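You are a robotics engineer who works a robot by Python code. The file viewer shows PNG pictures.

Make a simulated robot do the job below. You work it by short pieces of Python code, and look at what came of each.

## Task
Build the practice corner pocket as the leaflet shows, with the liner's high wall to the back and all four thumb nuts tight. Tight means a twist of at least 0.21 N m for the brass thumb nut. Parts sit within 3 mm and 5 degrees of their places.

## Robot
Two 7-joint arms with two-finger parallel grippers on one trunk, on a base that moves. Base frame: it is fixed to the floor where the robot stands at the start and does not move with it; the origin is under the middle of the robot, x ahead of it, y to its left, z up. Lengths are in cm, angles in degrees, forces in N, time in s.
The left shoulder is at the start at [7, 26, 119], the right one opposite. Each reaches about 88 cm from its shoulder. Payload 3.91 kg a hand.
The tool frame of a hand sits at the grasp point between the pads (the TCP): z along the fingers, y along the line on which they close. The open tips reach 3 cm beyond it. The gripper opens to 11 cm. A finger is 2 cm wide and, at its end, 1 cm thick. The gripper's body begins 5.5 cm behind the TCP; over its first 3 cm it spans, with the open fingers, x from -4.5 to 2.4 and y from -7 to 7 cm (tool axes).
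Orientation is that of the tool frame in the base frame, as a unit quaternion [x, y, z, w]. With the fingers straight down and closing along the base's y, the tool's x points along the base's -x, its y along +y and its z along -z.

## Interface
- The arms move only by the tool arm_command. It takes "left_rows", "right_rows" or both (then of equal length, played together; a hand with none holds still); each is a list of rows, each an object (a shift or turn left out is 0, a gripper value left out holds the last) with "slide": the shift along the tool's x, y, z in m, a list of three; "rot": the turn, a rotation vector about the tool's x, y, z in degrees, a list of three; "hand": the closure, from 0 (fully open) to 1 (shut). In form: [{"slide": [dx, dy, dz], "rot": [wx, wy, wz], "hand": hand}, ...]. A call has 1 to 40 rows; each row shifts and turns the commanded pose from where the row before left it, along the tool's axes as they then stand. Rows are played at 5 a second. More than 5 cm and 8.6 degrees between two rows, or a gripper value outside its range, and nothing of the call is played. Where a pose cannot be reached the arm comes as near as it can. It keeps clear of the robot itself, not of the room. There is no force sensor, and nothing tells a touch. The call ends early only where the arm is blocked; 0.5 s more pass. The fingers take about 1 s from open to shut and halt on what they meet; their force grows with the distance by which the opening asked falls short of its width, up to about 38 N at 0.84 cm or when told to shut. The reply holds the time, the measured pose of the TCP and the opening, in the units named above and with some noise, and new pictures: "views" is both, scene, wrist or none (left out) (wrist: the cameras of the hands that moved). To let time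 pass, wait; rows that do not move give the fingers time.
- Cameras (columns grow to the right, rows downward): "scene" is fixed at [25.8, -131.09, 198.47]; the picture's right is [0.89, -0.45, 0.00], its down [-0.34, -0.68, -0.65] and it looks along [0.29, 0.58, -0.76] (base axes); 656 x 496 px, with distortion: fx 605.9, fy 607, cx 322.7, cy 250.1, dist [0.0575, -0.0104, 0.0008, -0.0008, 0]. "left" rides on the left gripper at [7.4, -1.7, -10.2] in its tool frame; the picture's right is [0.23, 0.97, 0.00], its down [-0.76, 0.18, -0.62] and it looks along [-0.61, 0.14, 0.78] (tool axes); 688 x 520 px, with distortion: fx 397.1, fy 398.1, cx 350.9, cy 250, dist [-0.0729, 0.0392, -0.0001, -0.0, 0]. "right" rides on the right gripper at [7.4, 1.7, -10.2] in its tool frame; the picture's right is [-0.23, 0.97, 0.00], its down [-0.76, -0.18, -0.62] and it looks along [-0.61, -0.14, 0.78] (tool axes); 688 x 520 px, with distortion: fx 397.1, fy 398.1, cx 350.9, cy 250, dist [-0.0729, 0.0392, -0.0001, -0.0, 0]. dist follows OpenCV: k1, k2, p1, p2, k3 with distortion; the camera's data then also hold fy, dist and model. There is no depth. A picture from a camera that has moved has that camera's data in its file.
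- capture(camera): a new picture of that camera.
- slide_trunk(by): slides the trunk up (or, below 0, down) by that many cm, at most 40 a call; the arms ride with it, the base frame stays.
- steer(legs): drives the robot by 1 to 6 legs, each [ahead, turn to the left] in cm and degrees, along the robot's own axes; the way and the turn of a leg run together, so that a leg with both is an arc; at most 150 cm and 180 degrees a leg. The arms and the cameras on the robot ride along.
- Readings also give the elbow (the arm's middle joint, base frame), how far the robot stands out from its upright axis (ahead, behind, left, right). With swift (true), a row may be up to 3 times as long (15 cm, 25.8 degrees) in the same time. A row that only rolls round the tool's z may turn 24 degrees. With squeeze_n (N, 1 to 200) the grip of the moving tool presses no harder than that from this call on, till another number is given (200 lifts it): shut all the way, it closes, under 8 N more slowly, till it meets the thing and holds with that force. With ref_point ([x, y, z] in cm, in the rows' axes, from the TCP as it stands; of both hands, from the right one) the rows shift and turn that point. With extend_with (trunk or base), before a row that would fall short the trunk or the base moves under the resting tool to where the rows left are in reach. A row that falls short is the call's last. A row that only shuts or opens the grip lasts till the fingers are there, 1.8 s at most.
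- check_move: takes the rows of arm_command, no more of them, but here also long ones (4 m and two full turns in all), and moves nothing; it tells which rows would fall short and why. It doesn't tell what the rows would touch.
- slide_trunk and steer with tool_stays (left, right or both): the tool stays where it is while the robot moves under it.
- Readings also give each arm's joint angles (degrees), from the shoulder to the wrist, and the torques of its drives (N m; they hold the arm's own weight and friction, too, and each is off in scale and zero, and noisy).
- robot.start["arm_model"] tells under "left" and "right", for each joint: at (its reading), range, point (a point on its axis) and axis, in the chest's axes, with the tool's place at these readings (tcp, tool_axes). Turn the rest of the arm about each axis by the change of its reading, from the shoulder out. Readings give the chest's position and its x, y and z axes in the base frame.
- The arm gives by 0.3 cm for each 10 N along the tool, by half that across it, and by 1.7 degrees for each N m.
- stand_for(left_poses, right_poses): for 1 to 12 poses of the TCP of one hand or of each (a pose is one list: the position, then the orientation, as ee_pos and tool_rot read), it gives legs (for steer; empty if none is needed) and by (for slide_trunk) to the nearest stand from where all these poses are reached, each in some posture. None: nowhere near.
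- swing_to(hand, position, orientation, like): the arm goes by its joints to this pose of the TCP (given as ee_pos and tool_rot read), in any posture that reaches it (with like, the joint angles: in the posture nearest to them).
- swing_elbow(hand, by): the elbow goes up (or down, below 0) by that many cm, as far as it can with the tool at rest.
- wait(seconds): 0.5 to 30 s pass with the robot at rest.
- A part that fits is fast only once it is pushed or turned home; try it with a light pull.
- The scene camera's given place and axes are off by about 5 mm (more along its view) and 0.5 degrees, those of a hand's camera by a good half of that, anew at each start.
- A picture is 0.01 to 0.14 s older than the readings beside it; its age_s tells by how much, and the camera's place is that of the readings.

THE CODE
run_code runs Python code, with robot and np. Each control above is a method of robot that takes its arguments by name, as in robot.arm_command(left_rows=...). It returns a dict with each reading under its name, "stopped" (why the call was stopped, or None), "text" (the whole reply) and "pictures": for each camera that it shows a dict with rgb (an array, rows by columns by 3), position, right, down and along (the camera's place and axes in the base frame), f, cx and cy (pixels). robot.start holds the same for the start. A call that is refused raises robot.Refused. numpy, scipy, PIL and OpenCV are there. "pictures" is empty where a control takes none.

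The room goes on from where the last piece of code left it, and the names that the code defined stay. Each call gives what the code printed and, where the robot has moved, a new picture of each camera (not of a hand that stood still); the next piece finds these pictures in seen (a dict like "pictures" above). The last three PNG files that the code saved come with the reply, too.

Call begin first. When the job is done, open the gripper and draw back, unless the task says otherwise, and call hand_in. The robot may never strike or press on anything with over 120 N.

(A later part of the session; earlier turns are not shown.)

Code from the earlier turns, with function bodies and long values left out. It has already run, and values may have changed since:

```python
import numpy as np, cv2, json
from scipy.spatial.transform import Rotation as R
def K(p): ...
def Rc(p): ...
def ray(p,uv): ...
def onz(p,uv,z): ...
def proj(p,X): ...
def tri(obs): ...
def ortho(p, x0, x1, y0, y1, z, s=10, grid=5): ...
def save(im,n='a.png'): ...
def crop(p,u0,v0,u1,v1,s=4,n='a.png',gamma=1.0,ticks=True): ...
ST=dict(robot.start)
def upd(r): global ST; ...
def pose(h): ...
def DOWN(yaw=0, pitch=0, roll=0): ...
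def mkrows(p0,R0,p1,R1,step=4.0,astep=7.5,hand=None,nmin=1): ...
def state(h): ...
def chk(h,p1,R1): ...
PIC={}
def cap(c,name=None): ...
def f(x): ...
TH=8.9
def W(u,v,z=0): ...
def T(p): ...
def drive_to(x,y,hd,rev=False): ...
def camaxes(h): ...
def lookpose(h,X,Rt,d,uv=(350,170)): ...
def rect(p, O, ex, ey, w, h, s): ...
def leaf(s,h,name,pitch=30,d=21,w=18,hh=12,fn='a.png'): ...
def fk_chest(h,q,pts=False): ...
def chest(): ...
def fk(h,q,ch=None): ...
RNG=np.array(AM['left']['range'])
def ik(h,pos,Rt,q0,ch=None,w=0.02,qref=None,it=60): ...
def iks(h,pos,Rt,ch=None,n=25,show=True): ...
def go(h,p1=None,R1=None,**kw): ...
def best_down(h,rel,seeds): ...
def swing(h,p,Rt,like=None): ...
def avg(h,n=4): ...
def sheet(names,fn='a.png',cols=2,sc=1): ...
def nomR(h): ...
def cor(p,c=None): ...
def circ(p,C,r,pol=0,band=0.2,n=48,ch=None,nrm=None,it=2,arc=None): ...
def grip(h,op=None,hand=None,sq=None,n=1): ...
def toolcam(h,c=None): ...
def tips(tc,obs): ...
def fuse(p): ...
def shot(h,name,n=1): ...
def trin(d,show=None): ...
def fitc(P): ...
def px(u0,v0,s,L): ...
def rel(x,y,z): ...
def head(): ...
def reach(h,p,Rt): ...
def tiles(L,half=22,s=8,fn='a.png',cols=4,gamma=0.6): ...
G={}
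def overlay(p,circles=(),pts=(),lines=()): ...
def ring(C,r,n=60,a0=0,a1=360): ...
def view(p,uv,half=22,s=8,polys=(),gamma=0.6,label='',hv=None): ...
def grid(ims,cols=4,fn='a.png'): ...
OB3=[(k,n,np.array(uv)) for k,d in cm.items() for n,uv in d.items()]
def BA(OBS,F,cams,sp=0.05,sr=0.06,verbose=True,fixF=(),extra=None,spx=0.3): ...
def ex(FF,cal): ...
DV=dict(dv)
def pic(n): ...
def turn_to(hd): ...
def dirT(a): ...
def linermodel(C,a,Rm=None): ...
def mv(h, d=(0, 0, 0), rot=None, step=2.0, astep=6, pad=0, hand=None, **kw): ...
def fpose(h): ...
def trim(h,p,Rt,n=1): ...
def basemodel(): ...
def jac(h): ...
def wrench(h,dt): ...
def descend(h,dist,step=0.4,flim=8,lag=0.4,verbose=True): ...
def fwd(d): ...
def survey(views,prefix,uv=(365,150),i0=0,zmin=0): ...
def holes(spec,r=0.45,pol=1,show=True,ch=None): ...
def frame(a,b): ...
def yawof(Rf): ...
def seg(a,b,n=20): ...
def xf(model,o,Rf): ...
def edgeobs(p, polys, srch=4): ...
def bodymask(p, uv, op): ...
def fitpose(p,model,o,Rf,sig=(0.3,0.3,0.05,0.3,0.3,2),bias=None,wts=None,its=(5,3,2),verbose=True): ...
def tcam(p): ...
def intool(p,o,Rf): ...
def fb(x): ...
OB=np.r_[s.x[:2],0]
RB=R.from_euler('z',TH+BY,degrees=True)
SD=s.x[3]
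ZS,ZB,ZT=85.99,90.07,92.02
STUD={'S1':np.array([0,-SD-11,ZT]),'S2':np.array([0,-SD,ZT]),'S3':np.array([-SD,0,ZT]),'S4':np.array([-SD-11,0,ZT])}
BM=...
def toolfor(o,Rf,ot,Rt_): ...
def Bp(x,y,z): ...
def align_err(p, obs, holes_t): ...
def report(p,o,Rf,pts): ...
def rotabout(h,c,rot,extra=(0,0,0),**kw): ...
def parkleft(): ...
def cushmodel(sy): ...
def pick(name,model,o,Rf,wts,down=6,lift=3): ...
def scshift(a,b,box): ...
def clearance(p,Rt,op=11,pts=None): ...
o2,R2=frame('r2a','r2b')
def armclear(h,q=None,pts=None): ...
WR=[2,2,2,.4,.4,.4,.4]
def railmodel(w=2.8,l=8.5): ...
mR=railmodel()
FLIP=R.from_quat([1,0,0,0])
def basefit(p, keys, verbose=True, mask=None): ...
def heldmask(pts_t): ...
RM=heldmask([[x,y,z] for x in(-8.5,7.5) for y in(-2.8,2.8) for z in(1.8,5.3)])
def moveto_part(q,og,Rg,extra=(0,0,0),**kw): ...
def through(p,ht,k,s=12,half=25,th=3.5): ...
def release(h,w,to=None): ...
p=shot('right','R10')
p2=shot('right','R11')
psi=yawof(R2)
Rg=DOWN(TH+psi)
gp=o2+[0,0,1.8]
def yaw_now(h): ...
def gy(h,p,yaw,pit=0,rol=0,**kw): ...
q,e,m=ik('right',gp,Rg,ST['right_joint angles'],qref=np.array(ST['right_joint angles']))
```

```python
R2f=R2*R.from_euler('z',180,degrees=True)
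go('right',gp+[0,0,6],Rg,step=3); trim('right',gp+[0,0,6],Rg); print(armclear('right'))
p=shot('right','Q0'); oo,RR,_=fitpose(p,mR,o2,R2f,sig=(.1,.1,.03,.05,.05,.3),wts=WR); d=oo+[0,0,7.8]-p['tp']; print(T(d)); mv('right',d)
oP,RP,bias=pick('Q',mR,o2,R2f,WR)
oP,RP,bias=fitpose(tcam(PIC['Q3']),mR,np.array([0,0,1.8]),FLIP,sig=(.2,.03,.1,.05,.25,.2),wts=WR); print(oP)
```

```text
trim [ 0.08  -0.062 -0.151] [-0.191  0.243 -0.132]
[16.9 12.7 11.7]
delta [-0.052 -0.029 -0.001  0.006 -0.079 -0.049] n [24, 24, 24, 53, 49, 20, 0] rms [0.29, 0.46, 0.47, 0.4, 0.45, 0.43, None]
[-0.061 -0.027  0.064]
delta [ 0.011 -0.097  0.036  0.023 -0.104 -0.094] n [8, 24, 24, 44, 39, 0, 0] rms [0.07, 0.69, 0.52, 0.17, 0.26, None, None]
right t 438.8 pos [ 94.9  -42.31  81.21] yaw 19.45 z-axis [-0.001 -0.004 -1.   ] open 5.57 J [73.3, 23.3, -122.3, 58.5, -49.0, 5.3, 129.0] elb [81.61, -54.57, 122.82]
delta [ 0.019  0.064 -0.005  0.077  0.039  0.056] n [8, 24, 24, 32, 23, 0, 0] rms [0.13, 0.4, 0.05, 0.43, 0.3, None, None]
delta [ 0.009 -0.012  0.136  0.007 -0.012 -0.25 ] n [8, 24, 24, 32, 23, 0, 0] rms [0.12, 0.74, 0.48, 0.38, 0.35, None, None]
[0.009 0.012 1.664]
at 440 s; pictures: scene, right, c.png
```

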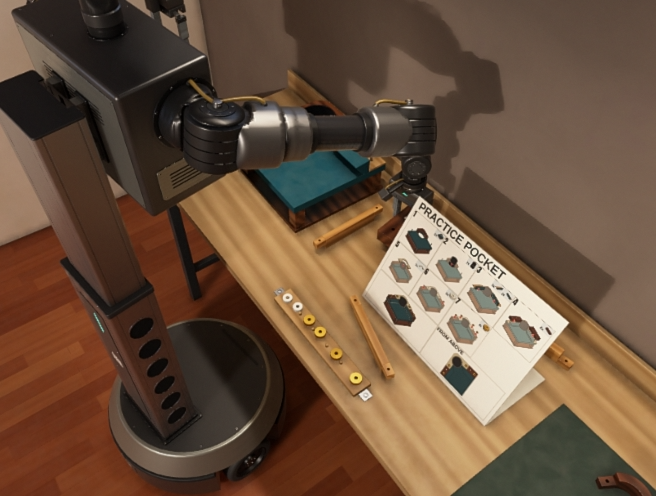

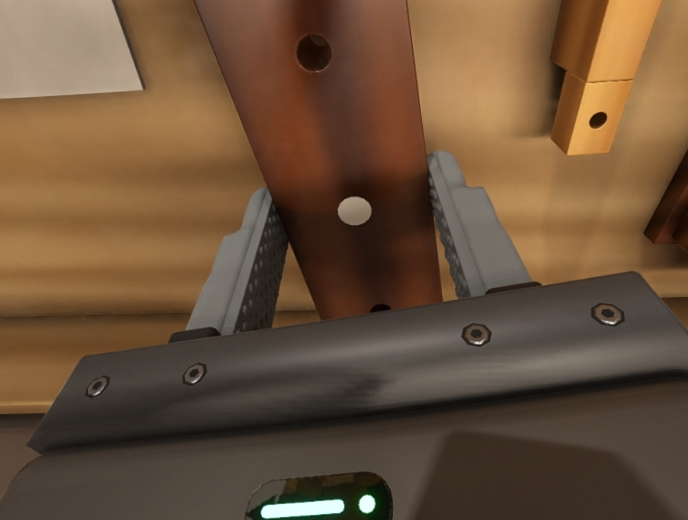

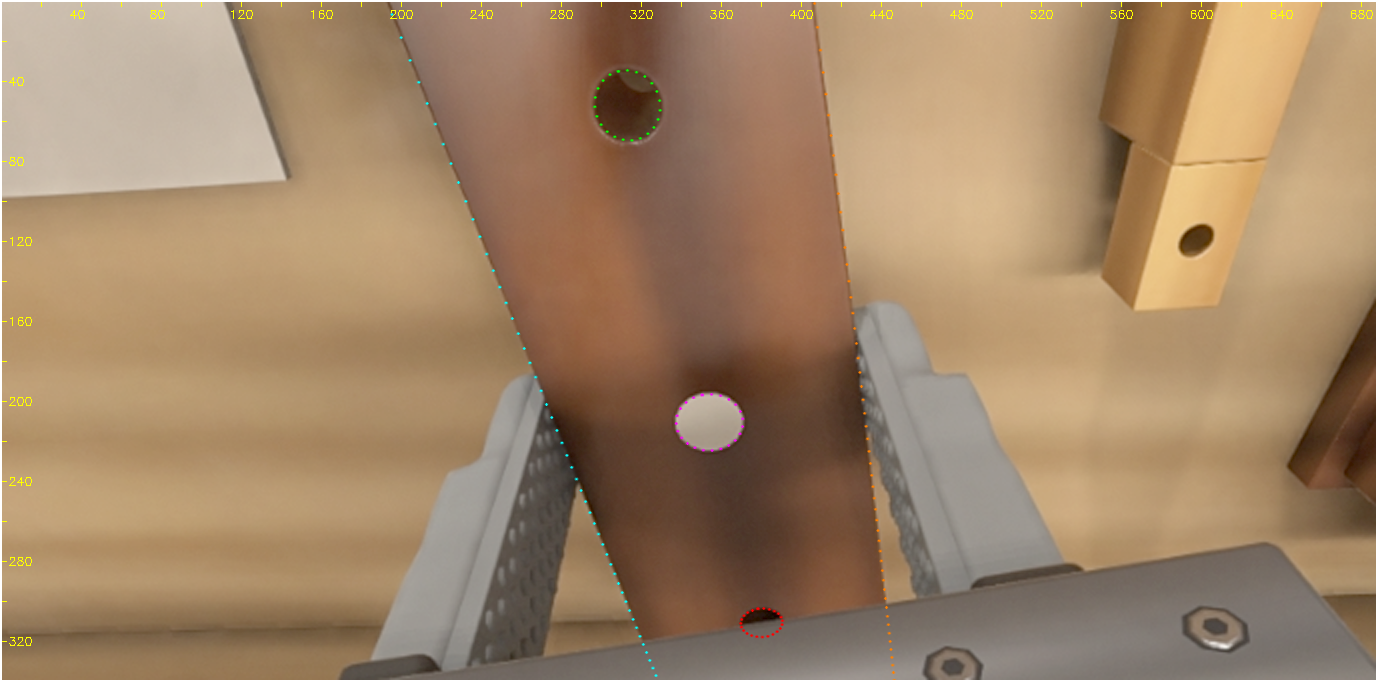

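```python
go('right',W(87,-54,92),step=3); go('right',W(86,-50,103),step=3); go('right',W(80,-40,104)); gy('right',W(76,-40,104),70); turn_to(29)
Rgoal=RB*R.from_euler('z',-90,degrees=True); ogoal=Bp(0,-SD-5.5,ZT+3.5+0.5)
tp,Rt=toolfor(ogoal+RB.apply([-9,0,0]),Rgoal,oP,RP); print(T(tp),reach('right',tp,Rt),reach('right',tp+W(9,0,-5),Rt))
go('right',tp+[0,0,3],Rt); go('right',tp,Rt,step=2); trim('right',tp,Rt)
p=shot('right','Q4'); fitpose(tcam(p),mR,oP,RP,sig=(.3,.3,.1,1,1,2),bias=bias)
save(view(p,(344,170),344,2,xf(BM.values(),OB,RB),hv=170)); grid([view(p,proj(p,Bp(*STUD[k]))[0],20,10,[xf([BM[k]],OB,RB)[0]],label=k) for k in('S1','S2')],2,'b.png')
```

```text
base [ 26.037 -33.461] 29.300000000000004
[ 82.023 -30.639  97.684] (array([  91.,   32., -113.,  102.,  -67.,   -4.,   99.]), np.float64(0.0), 17) (array([  82.,   29., -109.,   74.,  -66.,   -1.,   75.]), np.float64(0.0), 18)
trim [-0.022  0.044  0.11 ] [ 0.218 -0.164  0.223]
delta [-0.016  0.    -0.033  1.082  0.592  0.137] n [7, 24, 24, 32, 22, 0, 0] rms [0.56, 0.35, 0.16, 0.36, 0.56, None, None]
at 451 s; pictures: scene, right, left, a.png, b.png
```

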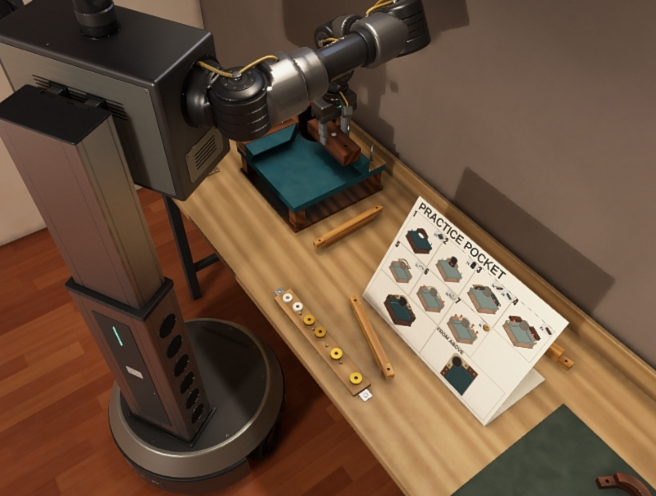

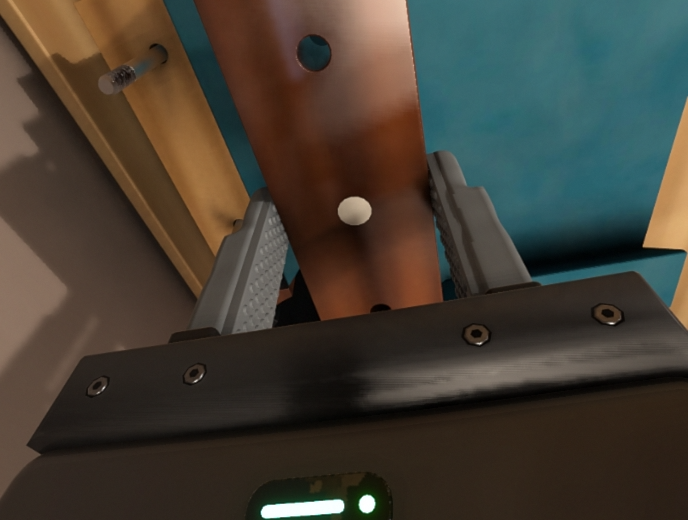

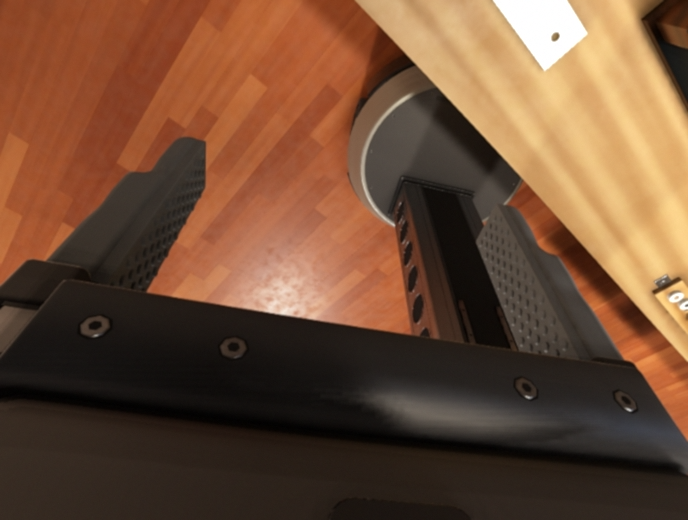

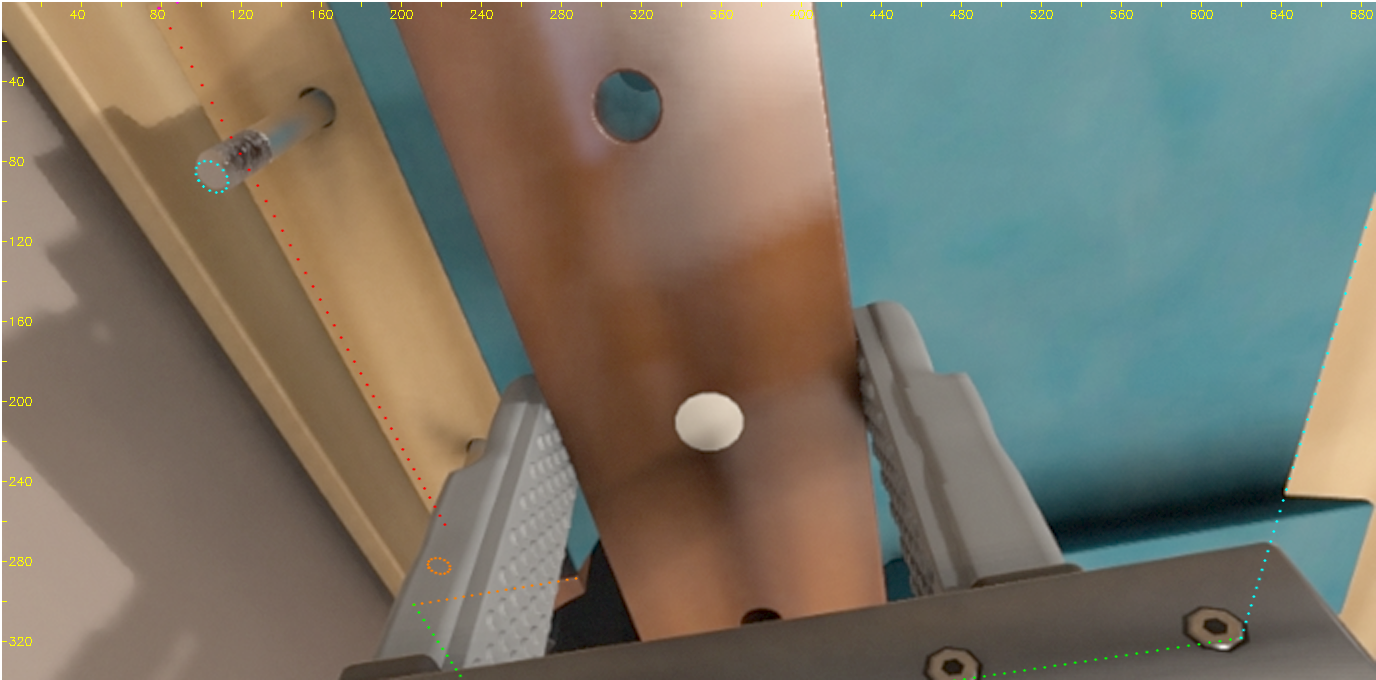

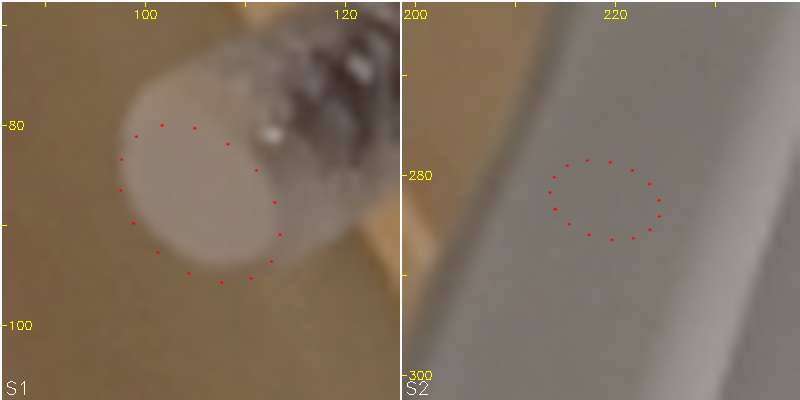

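```python
H2=[[5.5,0,-3.5],[-5.5,0,-3.5]]
q=basefit(p,['front','S1'],mask=RM); report(q,oP,RP,H2)
moveto_part(q,ogoal,Rgoal,RB.apply([0.01,-0.02,0]),step=2)
Ls=[]
for dz in(-0.1,-0.1):
    p=shot('right','Q5'); report(p,oP,RP,H2); Ls.append(p); mv('right',[0,0,dz])
p=shot('right','Q5'); report(p,oP,RP,H2); Ls.append(p)
save(view(p,(344,170),344,2,xf(BM.values(),OB,RB),hv=170))
```

```text
delta [ 0.012 -0.058 -0.047 -0.001  0.004 -0.016] n [23, 15] rms [0.25, 0.47]
part in base frame: [array([ -9.068, -24.6  ,  92.511]), array([ -9.028, -13.6  ,  92.547])] up axis (deg) [-0.189 -0.187]
move [ 9.073 -0.154 -0.009] [-0.185  0.192  0.207]
part in base frame: [array([ -0.071, -24.759,  92.48 ]), array([ -0.126, -13.759,  92.466])] up axis (deg) [-0.378  0.073]
part in base frame: [array([  0.008, -24.738,  92.302]), array([ -0.043, -13.738,  92.278])] up axis (deg) [-0.405  0.119]
part in base frame: [array([ -0.034, -24.652,  92.285]), array([ -0.087, -13.652,  92.272])] up axis (deg) [-0.39   0.066]
at 455 s; pictures: scene, right, a.png
```

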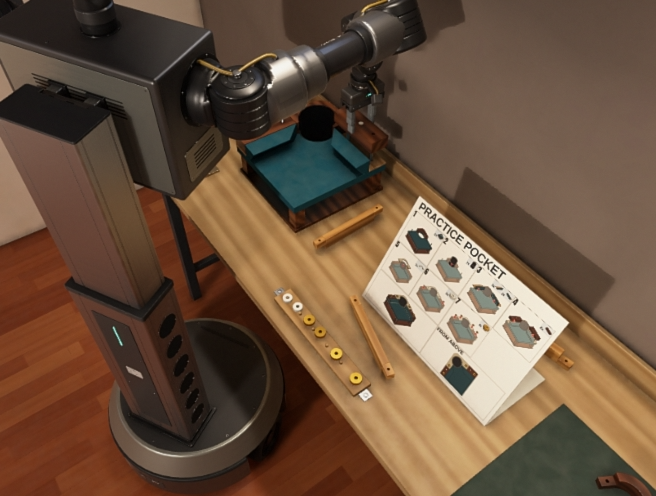

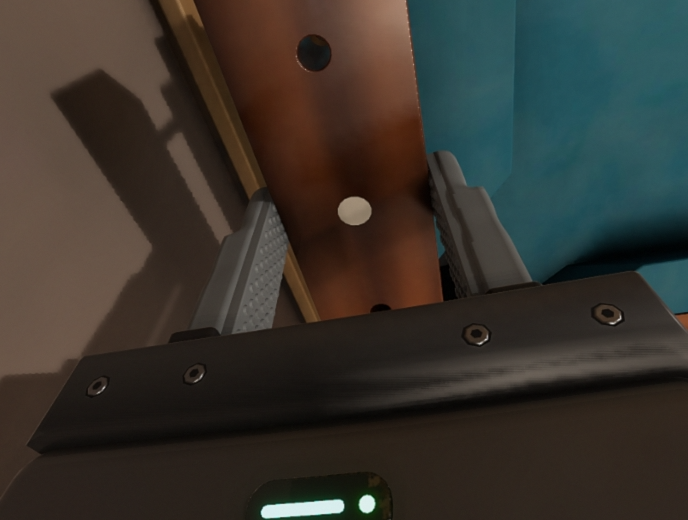

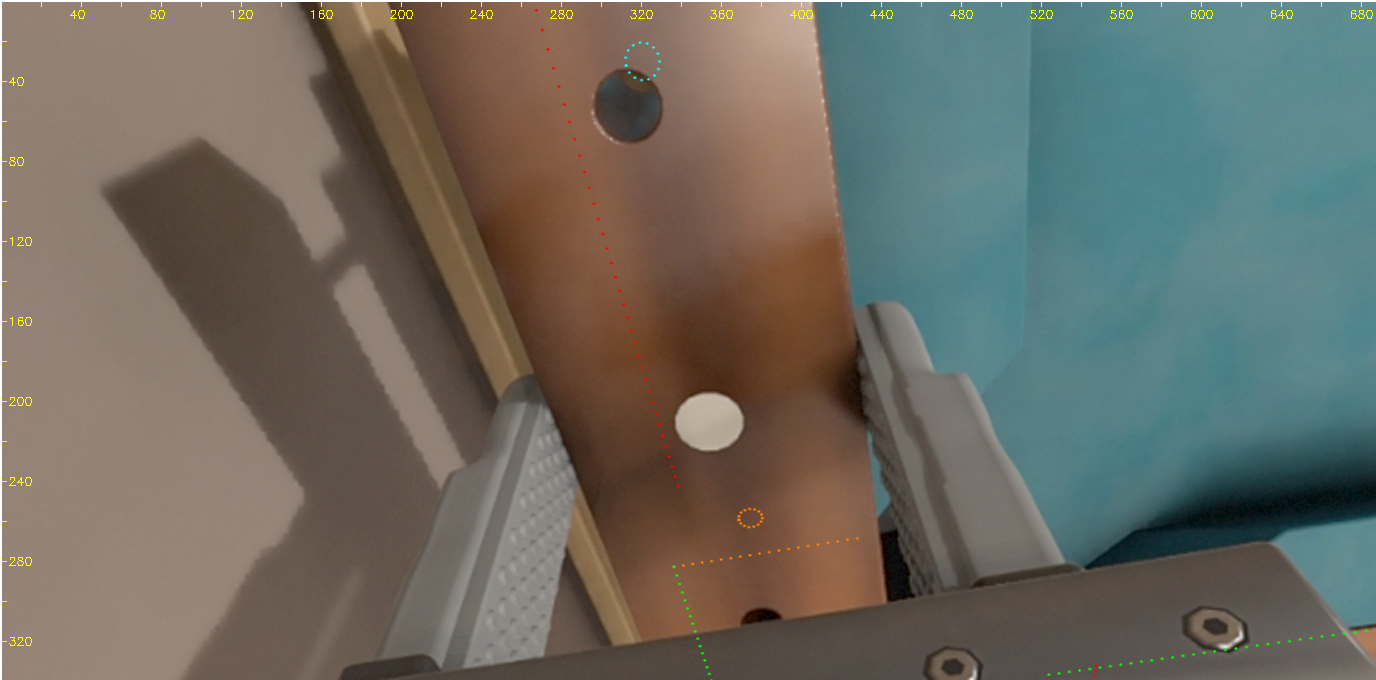

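```python
c=Bp(0,-SD-5.5,92.3)
rotabout('right',c,R.from_rotvec(np.radians(RB.apply([0,0.3,-0.25]))),RB.apply([0.06,0.04,0]),pad=1)
p=shot('right','Q6'); report(p,oP,RP,H2)
ok=descend('right',1.2,0.15,flim=4)
p=shot('right','Q7'); o5,R5,_=fitpose(tcam(p),mR,oP,RP,sig=(.3,.1,.1,.1,1,.2),bias=bias); report(p,o5,R5,H2); save(through(p,oP+RP.apply([5.5,0,0]),'S1'),'b.png')
```

```text
part in base frame: [array([  0.043, -24.664,  92.341]), array([  0.093, -13.664,  92.367])] up axis (deg) [ 0.095 -0.132]
  z 97.33 lag -0.04 uv [ 90.976 -30.743] F [0. 0. 0.]
  z 97.20 lag -0.01 uv [ 91.071 -30.737] F [-1.1  1.1  0.5]
  z 96.97 lag -0.10 uv [ 91.035 -30.84 ] F [0.5 1.5 0.5]
  z 96.91 lag -0.01 uv [ 91.01  -30.811] F [-0.7 -0.4  1. ]
  z 96.70 lag -0.07 uv [ 91.102 -30.769] F [-0.2  0.7 -0.5]
  z 96.54 lag -0.08 uv [ 91.063 -30.767] F [-1.6  0.6  0.4]
  z 96.42 lag -0.05 uv [ 91.092 -30.704] F [-1.1  0.1  0.5]
  z 96.23 lag -0.08 uv [ 91.066 -30.771] F [-1.4  0.4  0. ]
delta [-0.018  0.003 -0.031  0.03   0.349  0.115] n [8, 24, 24, 32, 23, 0, 0] rms [0.36, 0.4, 0.05, 0.33, 0.62, None, None]
part in base frame: [array([  0.041, -24.548,  90.987]), array([  0.063, -13.548,  91.083])] up axis (deg) [ 0.026 -0.496]
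hole bottom - stud [ 0.026  0.022 -0.969]
at 461 s; pictures: scene, right, b.png
```

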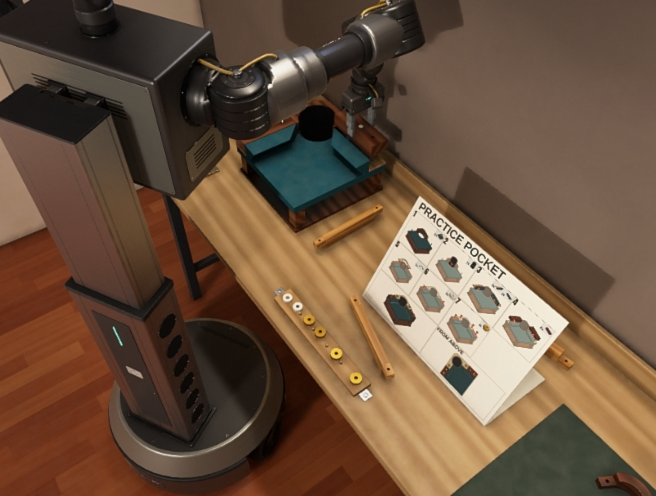

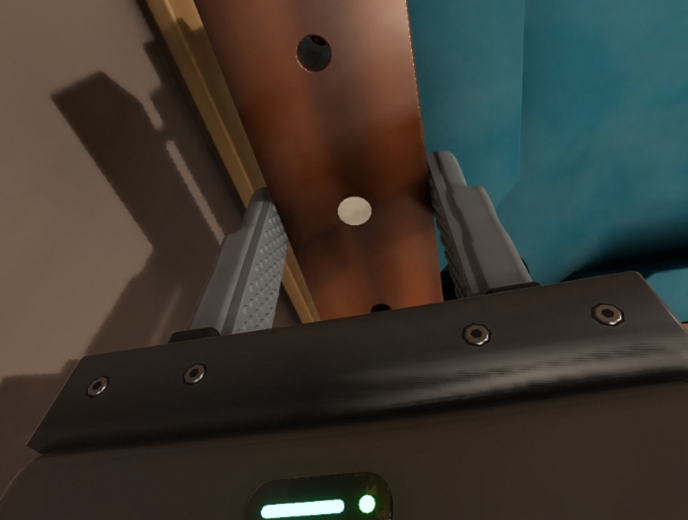

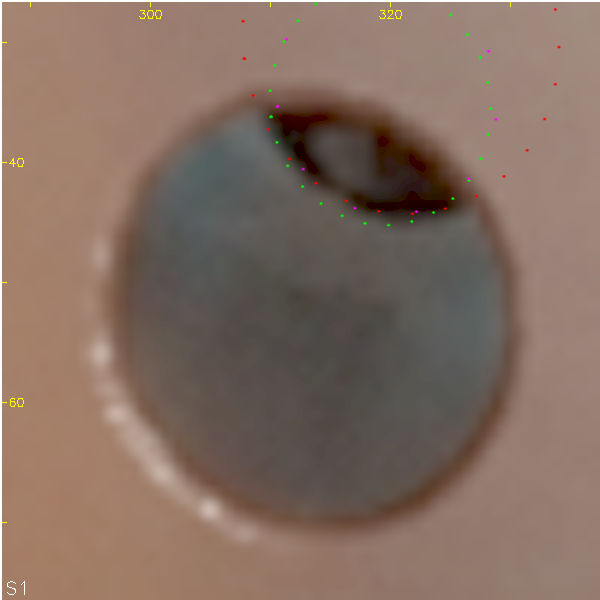

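```python
mv('right',RB.apply([0.01,-0.13,0]),pad=1)
ok=descend('right',1.6,0.2,flim=4)
if ok: ok=descend('right',fpose('right')[0][2]-93.4,0.3,flim=4)
p=shot('right','Q9'); o5,R5,_=fitpose(tcam(p),mR,oP,RP,sig=(.3,.1,.1,.1,1,.2),bias=bias); report(p,o5,R5,H2)
if ok:
    release('right',5.6); p=shot('right','Q10'); mv('right',[0,0,7]); p2=shot('right','Q11')
    grid([view(q,(344,170),344,2,xf(mR,Bp(0,-SD-5.5,90.1),Rgoal)+xf([BM['bkB'],BM['bkBo'],BM['S1'],BM['S2']],OB,RB),hv=170) for q in(p,p2)],1)
```

```text
z 96.10 lag 0.07 uv [ 91.094 -30.884] F [0. 0. 0.]
  z 95.84 lag 0.01 uv [ 91.107 -30.937] F [ 1.  -0.3 -0.7]
  z 95.70 lag 0.07 uv [ 91.136 -30.882] F [ 0.3  0.2 -0.5]
  z 95.44 lag 0.01 uv [ 91.081 -30.949] F [ 0.3  0.2 -0.7]
  z 95.24 lag 0.01 uv [ 91.019 -30.921] F [ 1.   0.3 -0.2]
  z 95.06 lag 0.03 uv [ 91.119 -30.97 ] F [ 1.6  0.3 -0.6]
  z 94.87 lag 0.04 uv [ 91.045 -30.92 ] F [ 1.4 -0.1 -0.7]
  z 94.61 lag -0.02 uv [ 91.024 -30.924] F [ 1.7  0.6 -0.8]
  z 94.38 lag 0.01 uv [ 91.067 -30.885] F [0. 0. 0.]
  z 94.25 lag 0.12 uv [ 91.057 -31.014] F [ 0.7  1.2 -0.1]
  z 94.05 lag 0.17 uv [ 91.024 -30.861] F [0.3 0.6 0.4]
  z 93.75 lag 0.11 uv [ 91.04  -30.892] F [ 0.8  1.2 -0.7]
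  z 93.43 lag 0.03 uv [ 91.075 -30.921] F [-0.1  1.  -0.6]
delta [ 0.009  0.001  0.014 -0.036  0.775  0.134] n [6, 24, 24, 31, 22, 0, 0] rms [0.72, 1.15, 0.11, 0.35, 0.25, None, None]
part in base frame: [array([  0.042, -24.703,  88.21 ]), array([  0.051, -13.705,  88.389])] up axis (deg) [ 0.122 -0.931]
at 475 s; pictures: scene, right, a.png
```

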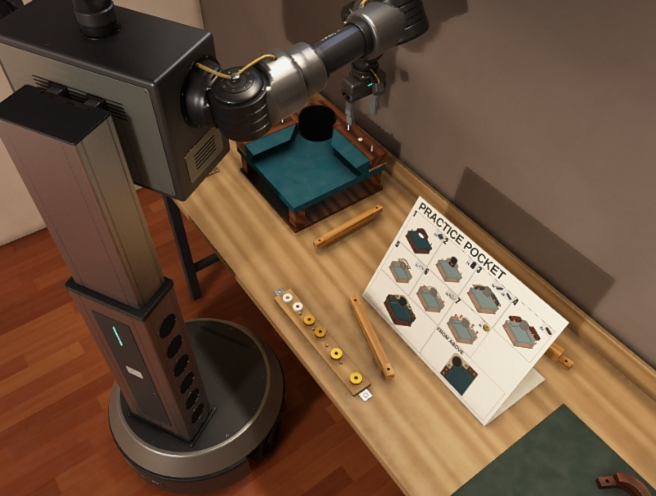

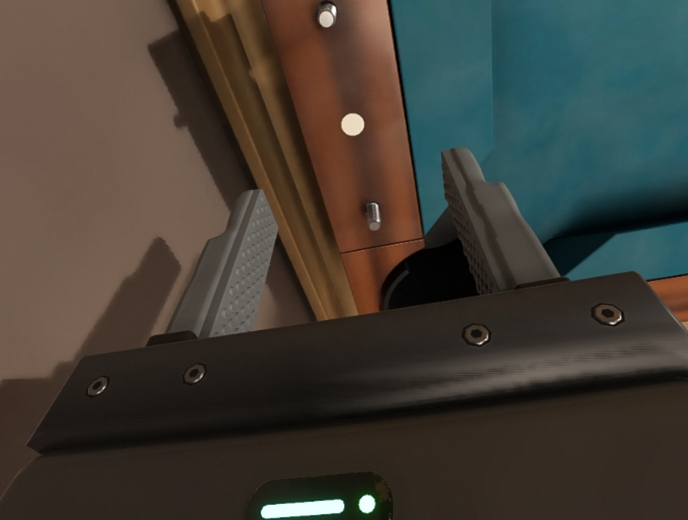

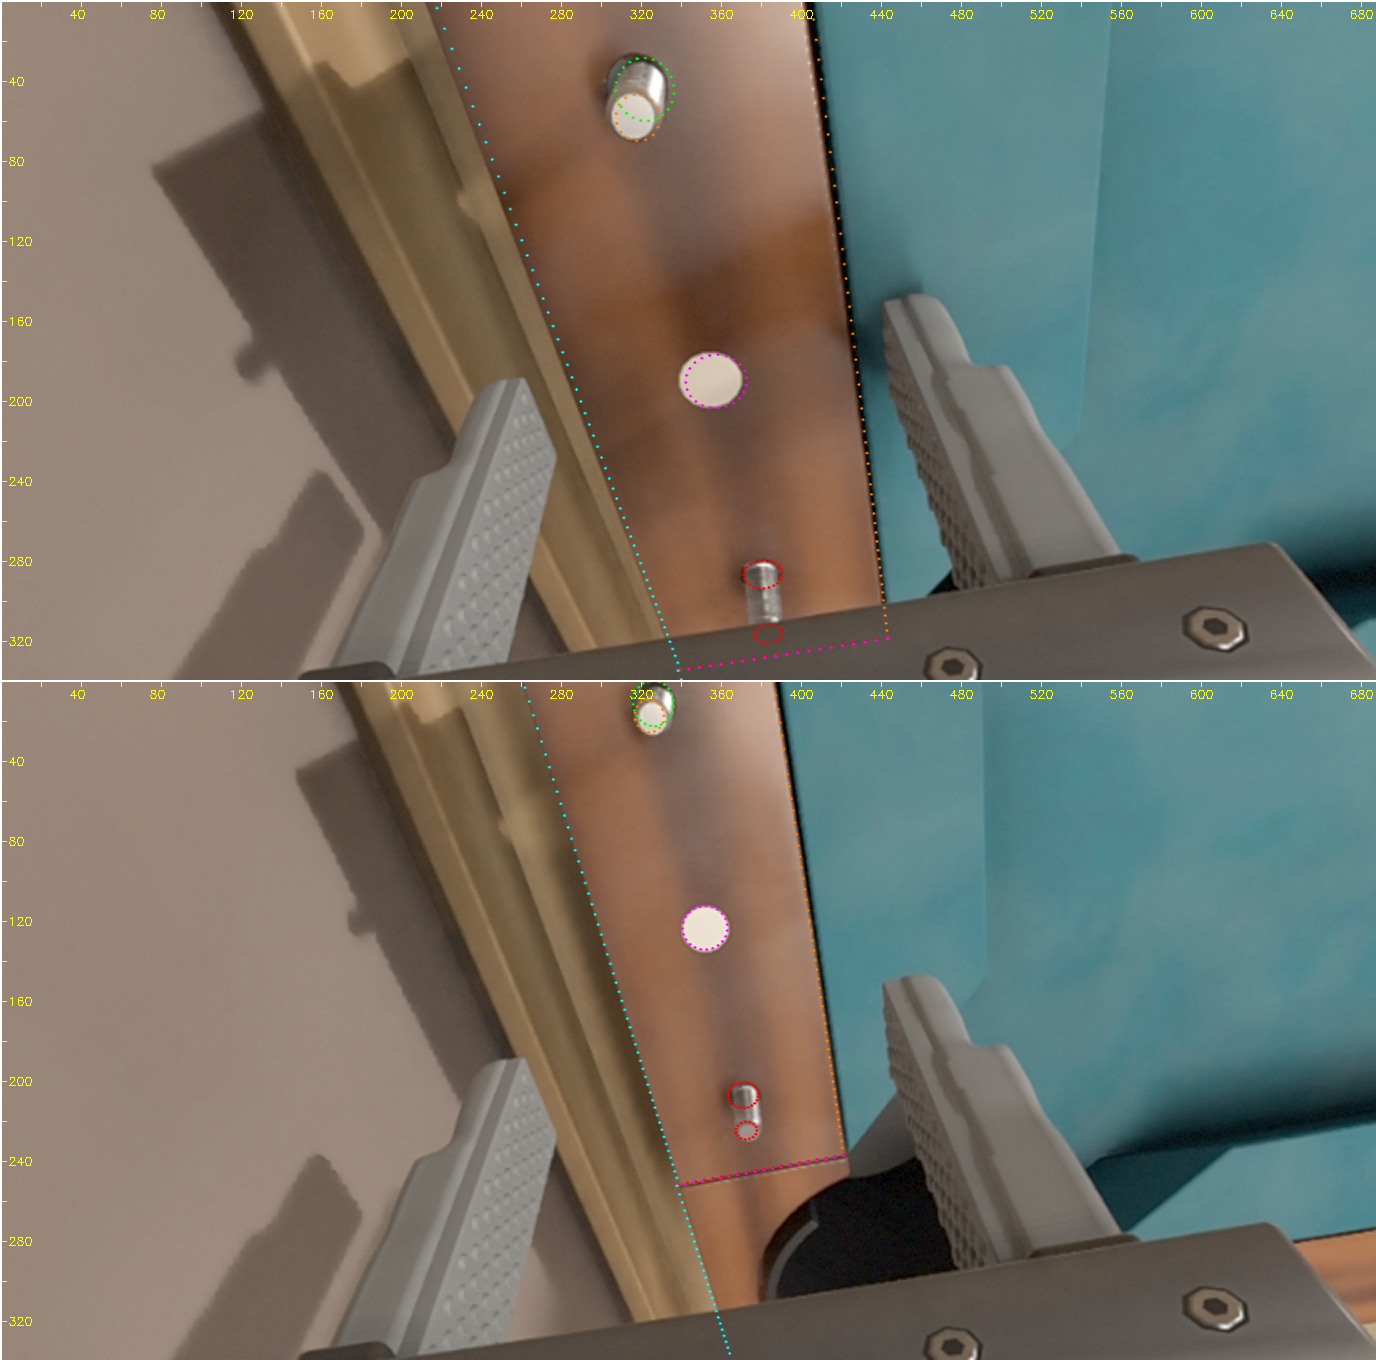

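```python
gy('right',rel(47,-20,108),170,hand=0); turn_to(68)
ns=survey([((61,5,76.7),225,-12,34),((61,5,76.7),135,0,32),((61,5,76.7),315,0,32),((58,8,76.7),180,-10,26),((58,8,76.7),270,-10,26),((58,8,76.7),100,0,26)],'pl',zmin=90)
sheet(ns)
```

```text
base [ 26.411 -33.53 ] 67.8
[62.746  6.311 98.335] (array([  93.,   21., -117.,  107.,  -68.,  -16.,   17.]), np.float64(0.0), 16)
[64.959  0.773 95.595] (array([  87.,   31., -113.,  108.,  -67.,  -10.,   98.]), np.float64(0.0), 17)
[57.041  9.227 95.595] (array([  88.,   14., -113.,   91.,  -66.,   -3.,  -80.]), np.float64(0.0), 18)
[58.931  8.165 90.511] (array([  83.,   10., -117.,   87.,  -70.,  -11.,   56.]), np.float64(0.0), 14)
[57.835  8.931 90.511] (array([  76.,   20., -106.,   94.,  -64.,  -22.,  -42.]), np.float64(0.0), 20)
[58.738  4.763 90.139] (array([  78.,   20., -109.,   95.,  -68.,  -13.,  132.]), np.float64(0.0), 16)
at 506 s; pictures: scene, right, left, a.png
```

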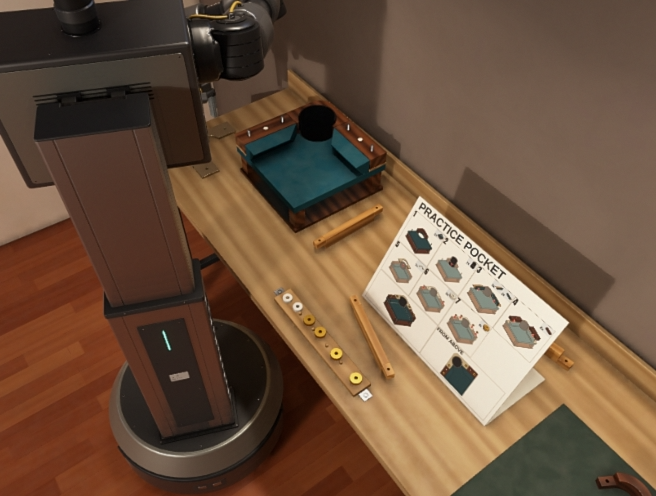

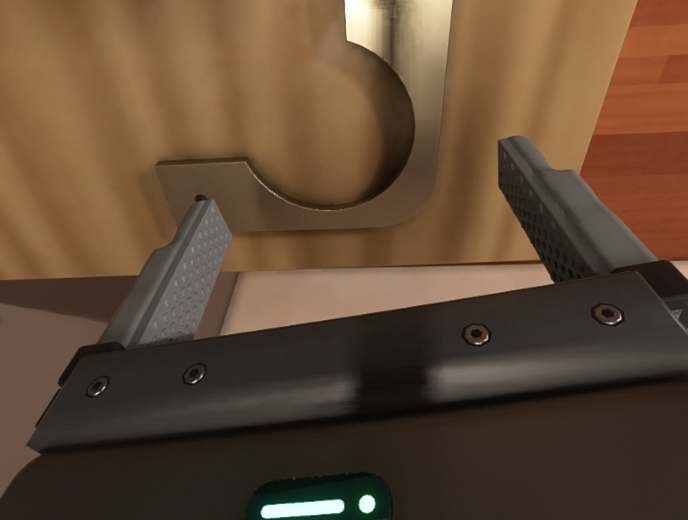

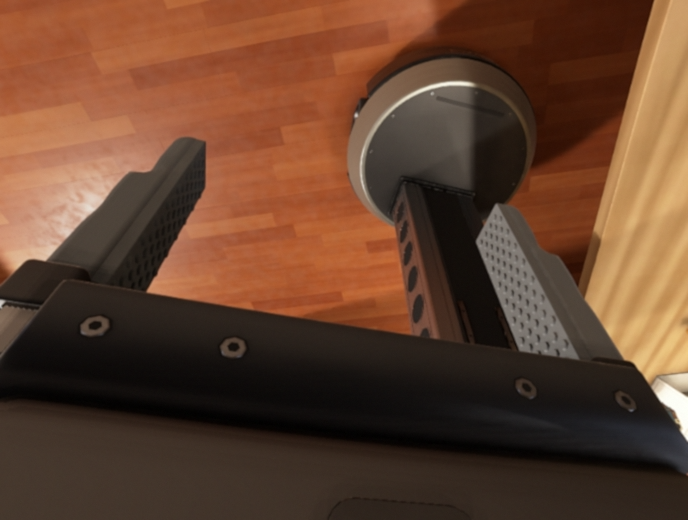

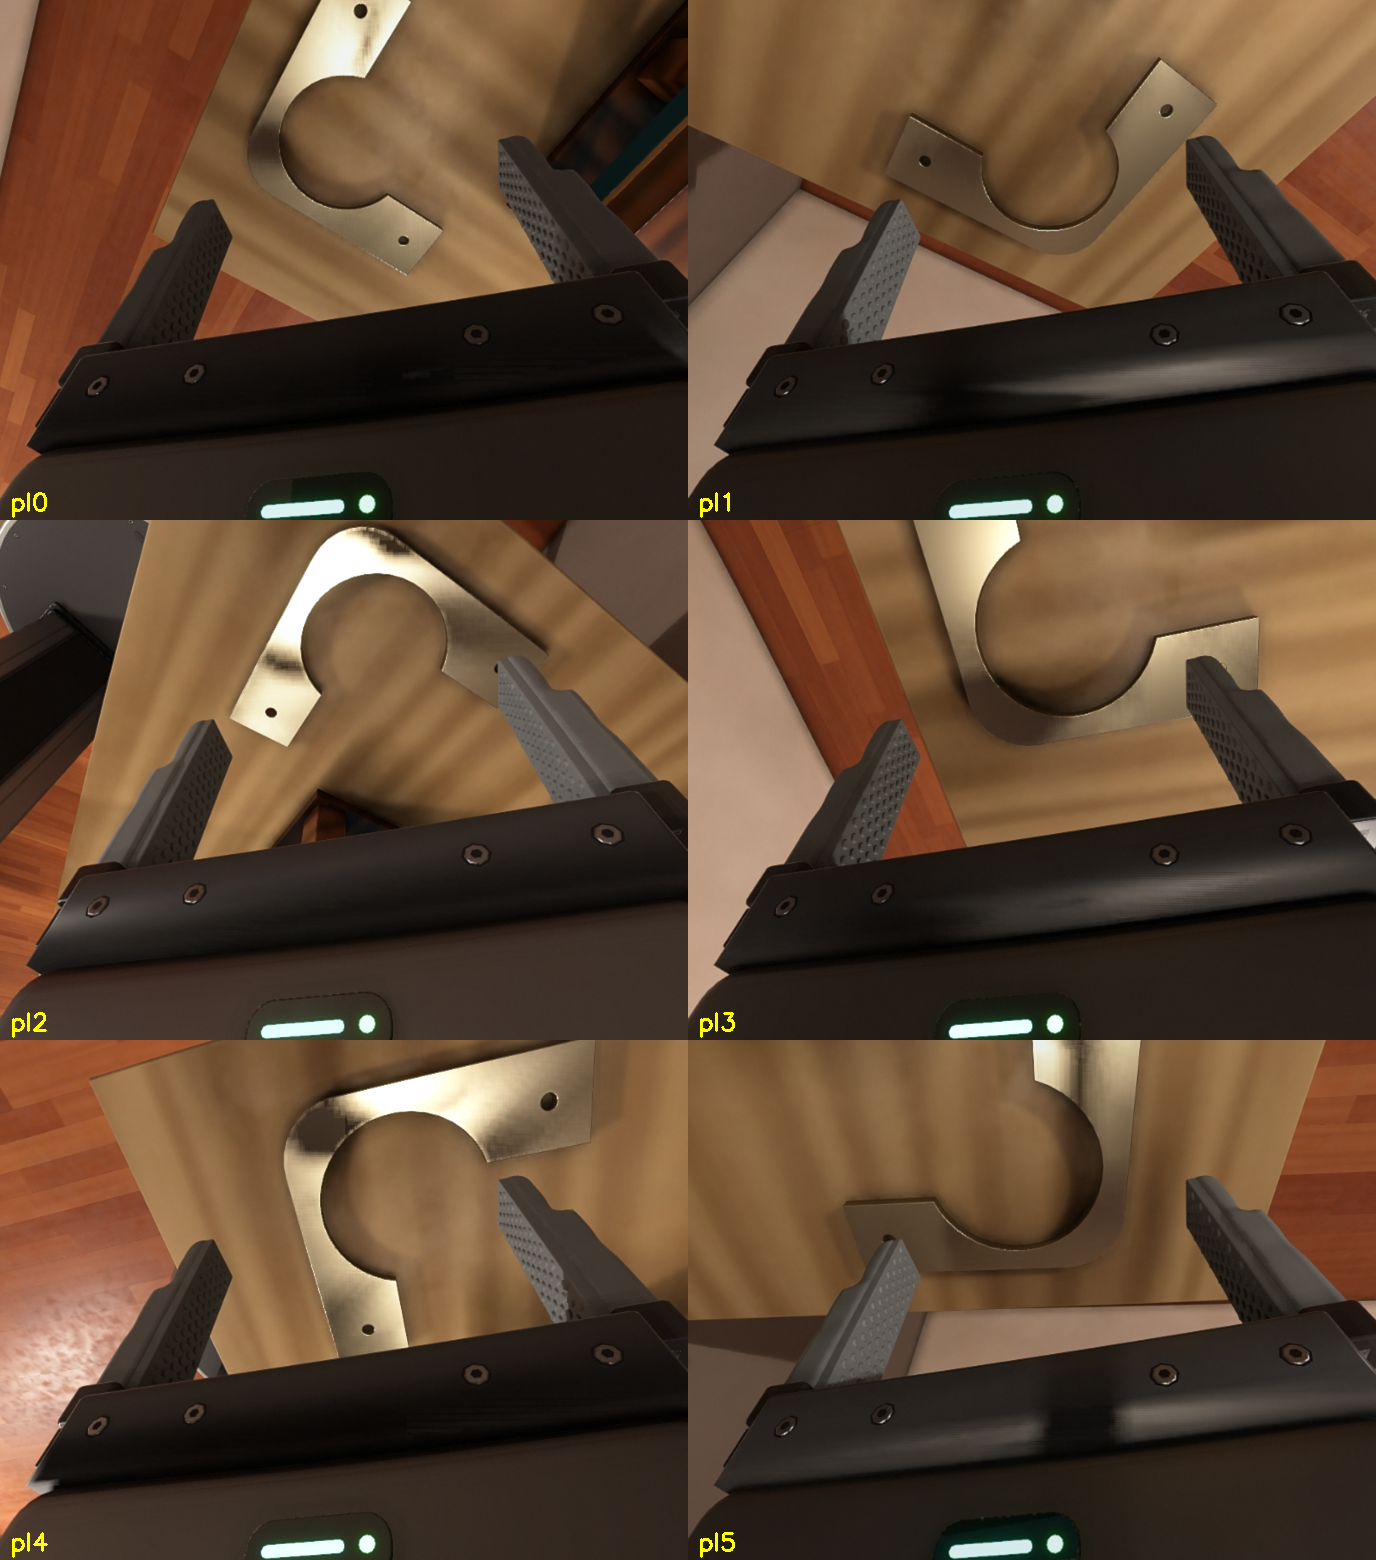

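```python
OPl=holes({'P1':{'pl0':(360.5,11),'pl1':(237,161),'pl4':(549,61.5)},'P2':{'pl0':(403.5,240.5),'pl1':(478.5,110.5),'pl2':(271,192.5),'pl4':(368,289.5)}},pol=0)
OPl+=[o for o in OB3 if o[0] in('P1','P2')]
_,FF,dv=BA(OPl,G,[],extra=lambda F,c:np.array([F['P1'][2]-F['P2'][2]])/0.01); DV.update({k:v for k,v in dv.items() if k.startswith('pl')})
G['P1'],G['P2']=FF['P1'],FF['P2']; dd=G['P1']-G['P2']; print(np.linalg.norm(dd))
a=np.degrees(np.arctan2(dd[1],dd[0]))+45; RPL=R.from_euler('z',a,degrees=True); OPL=(G['P1']+G['P2'])/2-RPL.apply([-SD/2,-SD/2,0]); print(T(OPL),a-TH)
PC=np.array([-4.41,-4.41,0])
def platemodel(e=2.85,l=-16.05,r=5.65,rc=4.0,pc=PC):
    return [ring([0,-SD,0],0.45,24),ring([-SD,0,0],0.45,24),ring(pc,r,80,-72,162),seg([e,l,0],[e,e-rc,0],50),seg([l,e,0],[e-rc,e,0],50),ring([e-rc,e-rc,0],rc,24,0,90),seg([-e,l,0],[-e,-9.85,0],24),seg([l,-e,0],[-9.85,-e,0],24),seg([-e,l,0],[e,l,0]),seg([l,-e,0],[l,e,0])]
mP=platemodel()
grid([view(pic(n),(380,150),190,3,xf(mP,OPL,RPL),hv=150,label=n) for n in('pl0','pl1')],1)
grid([view(pic(n),(400,150),200,3,xf(mP,OPL,RPL),hv=150,label=n) for n in('pl2','pl4')],1,'b.png')
```

```text
P1 pl0 r 0.46 q 1.00 [360.082  10.579]
P1 pl1 r 0.45 q 0.96 [236.798 160.574]
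P1 pl4 r 0.47 q 1.00 [548.357  61.259]
P2 pl0 r 0.45 q 0.81 [403.07  239.949]
P2 pl1 r 0.46 q 1.00 [478.045 110.073]
P2 pl2 r 0.44 q 1.00 [270.612 192.168]
P2 pl4 r 0.45 q 1.00 [367.709 289.201]
rms px 0.08039618490192782 view sd [0.023 0.012 0.015 0.009 0.025 0.007]
P1 [69.551 11.11  76.699] [0.027 0.033 0.053]
P2 [55.925 -2.435 76.698] [0.033 0.03  0.053]
19.21290757554605
[55.954 11.162 76.699] 89.82959923593202
at 506 s; pictures: a.png, b.png
```

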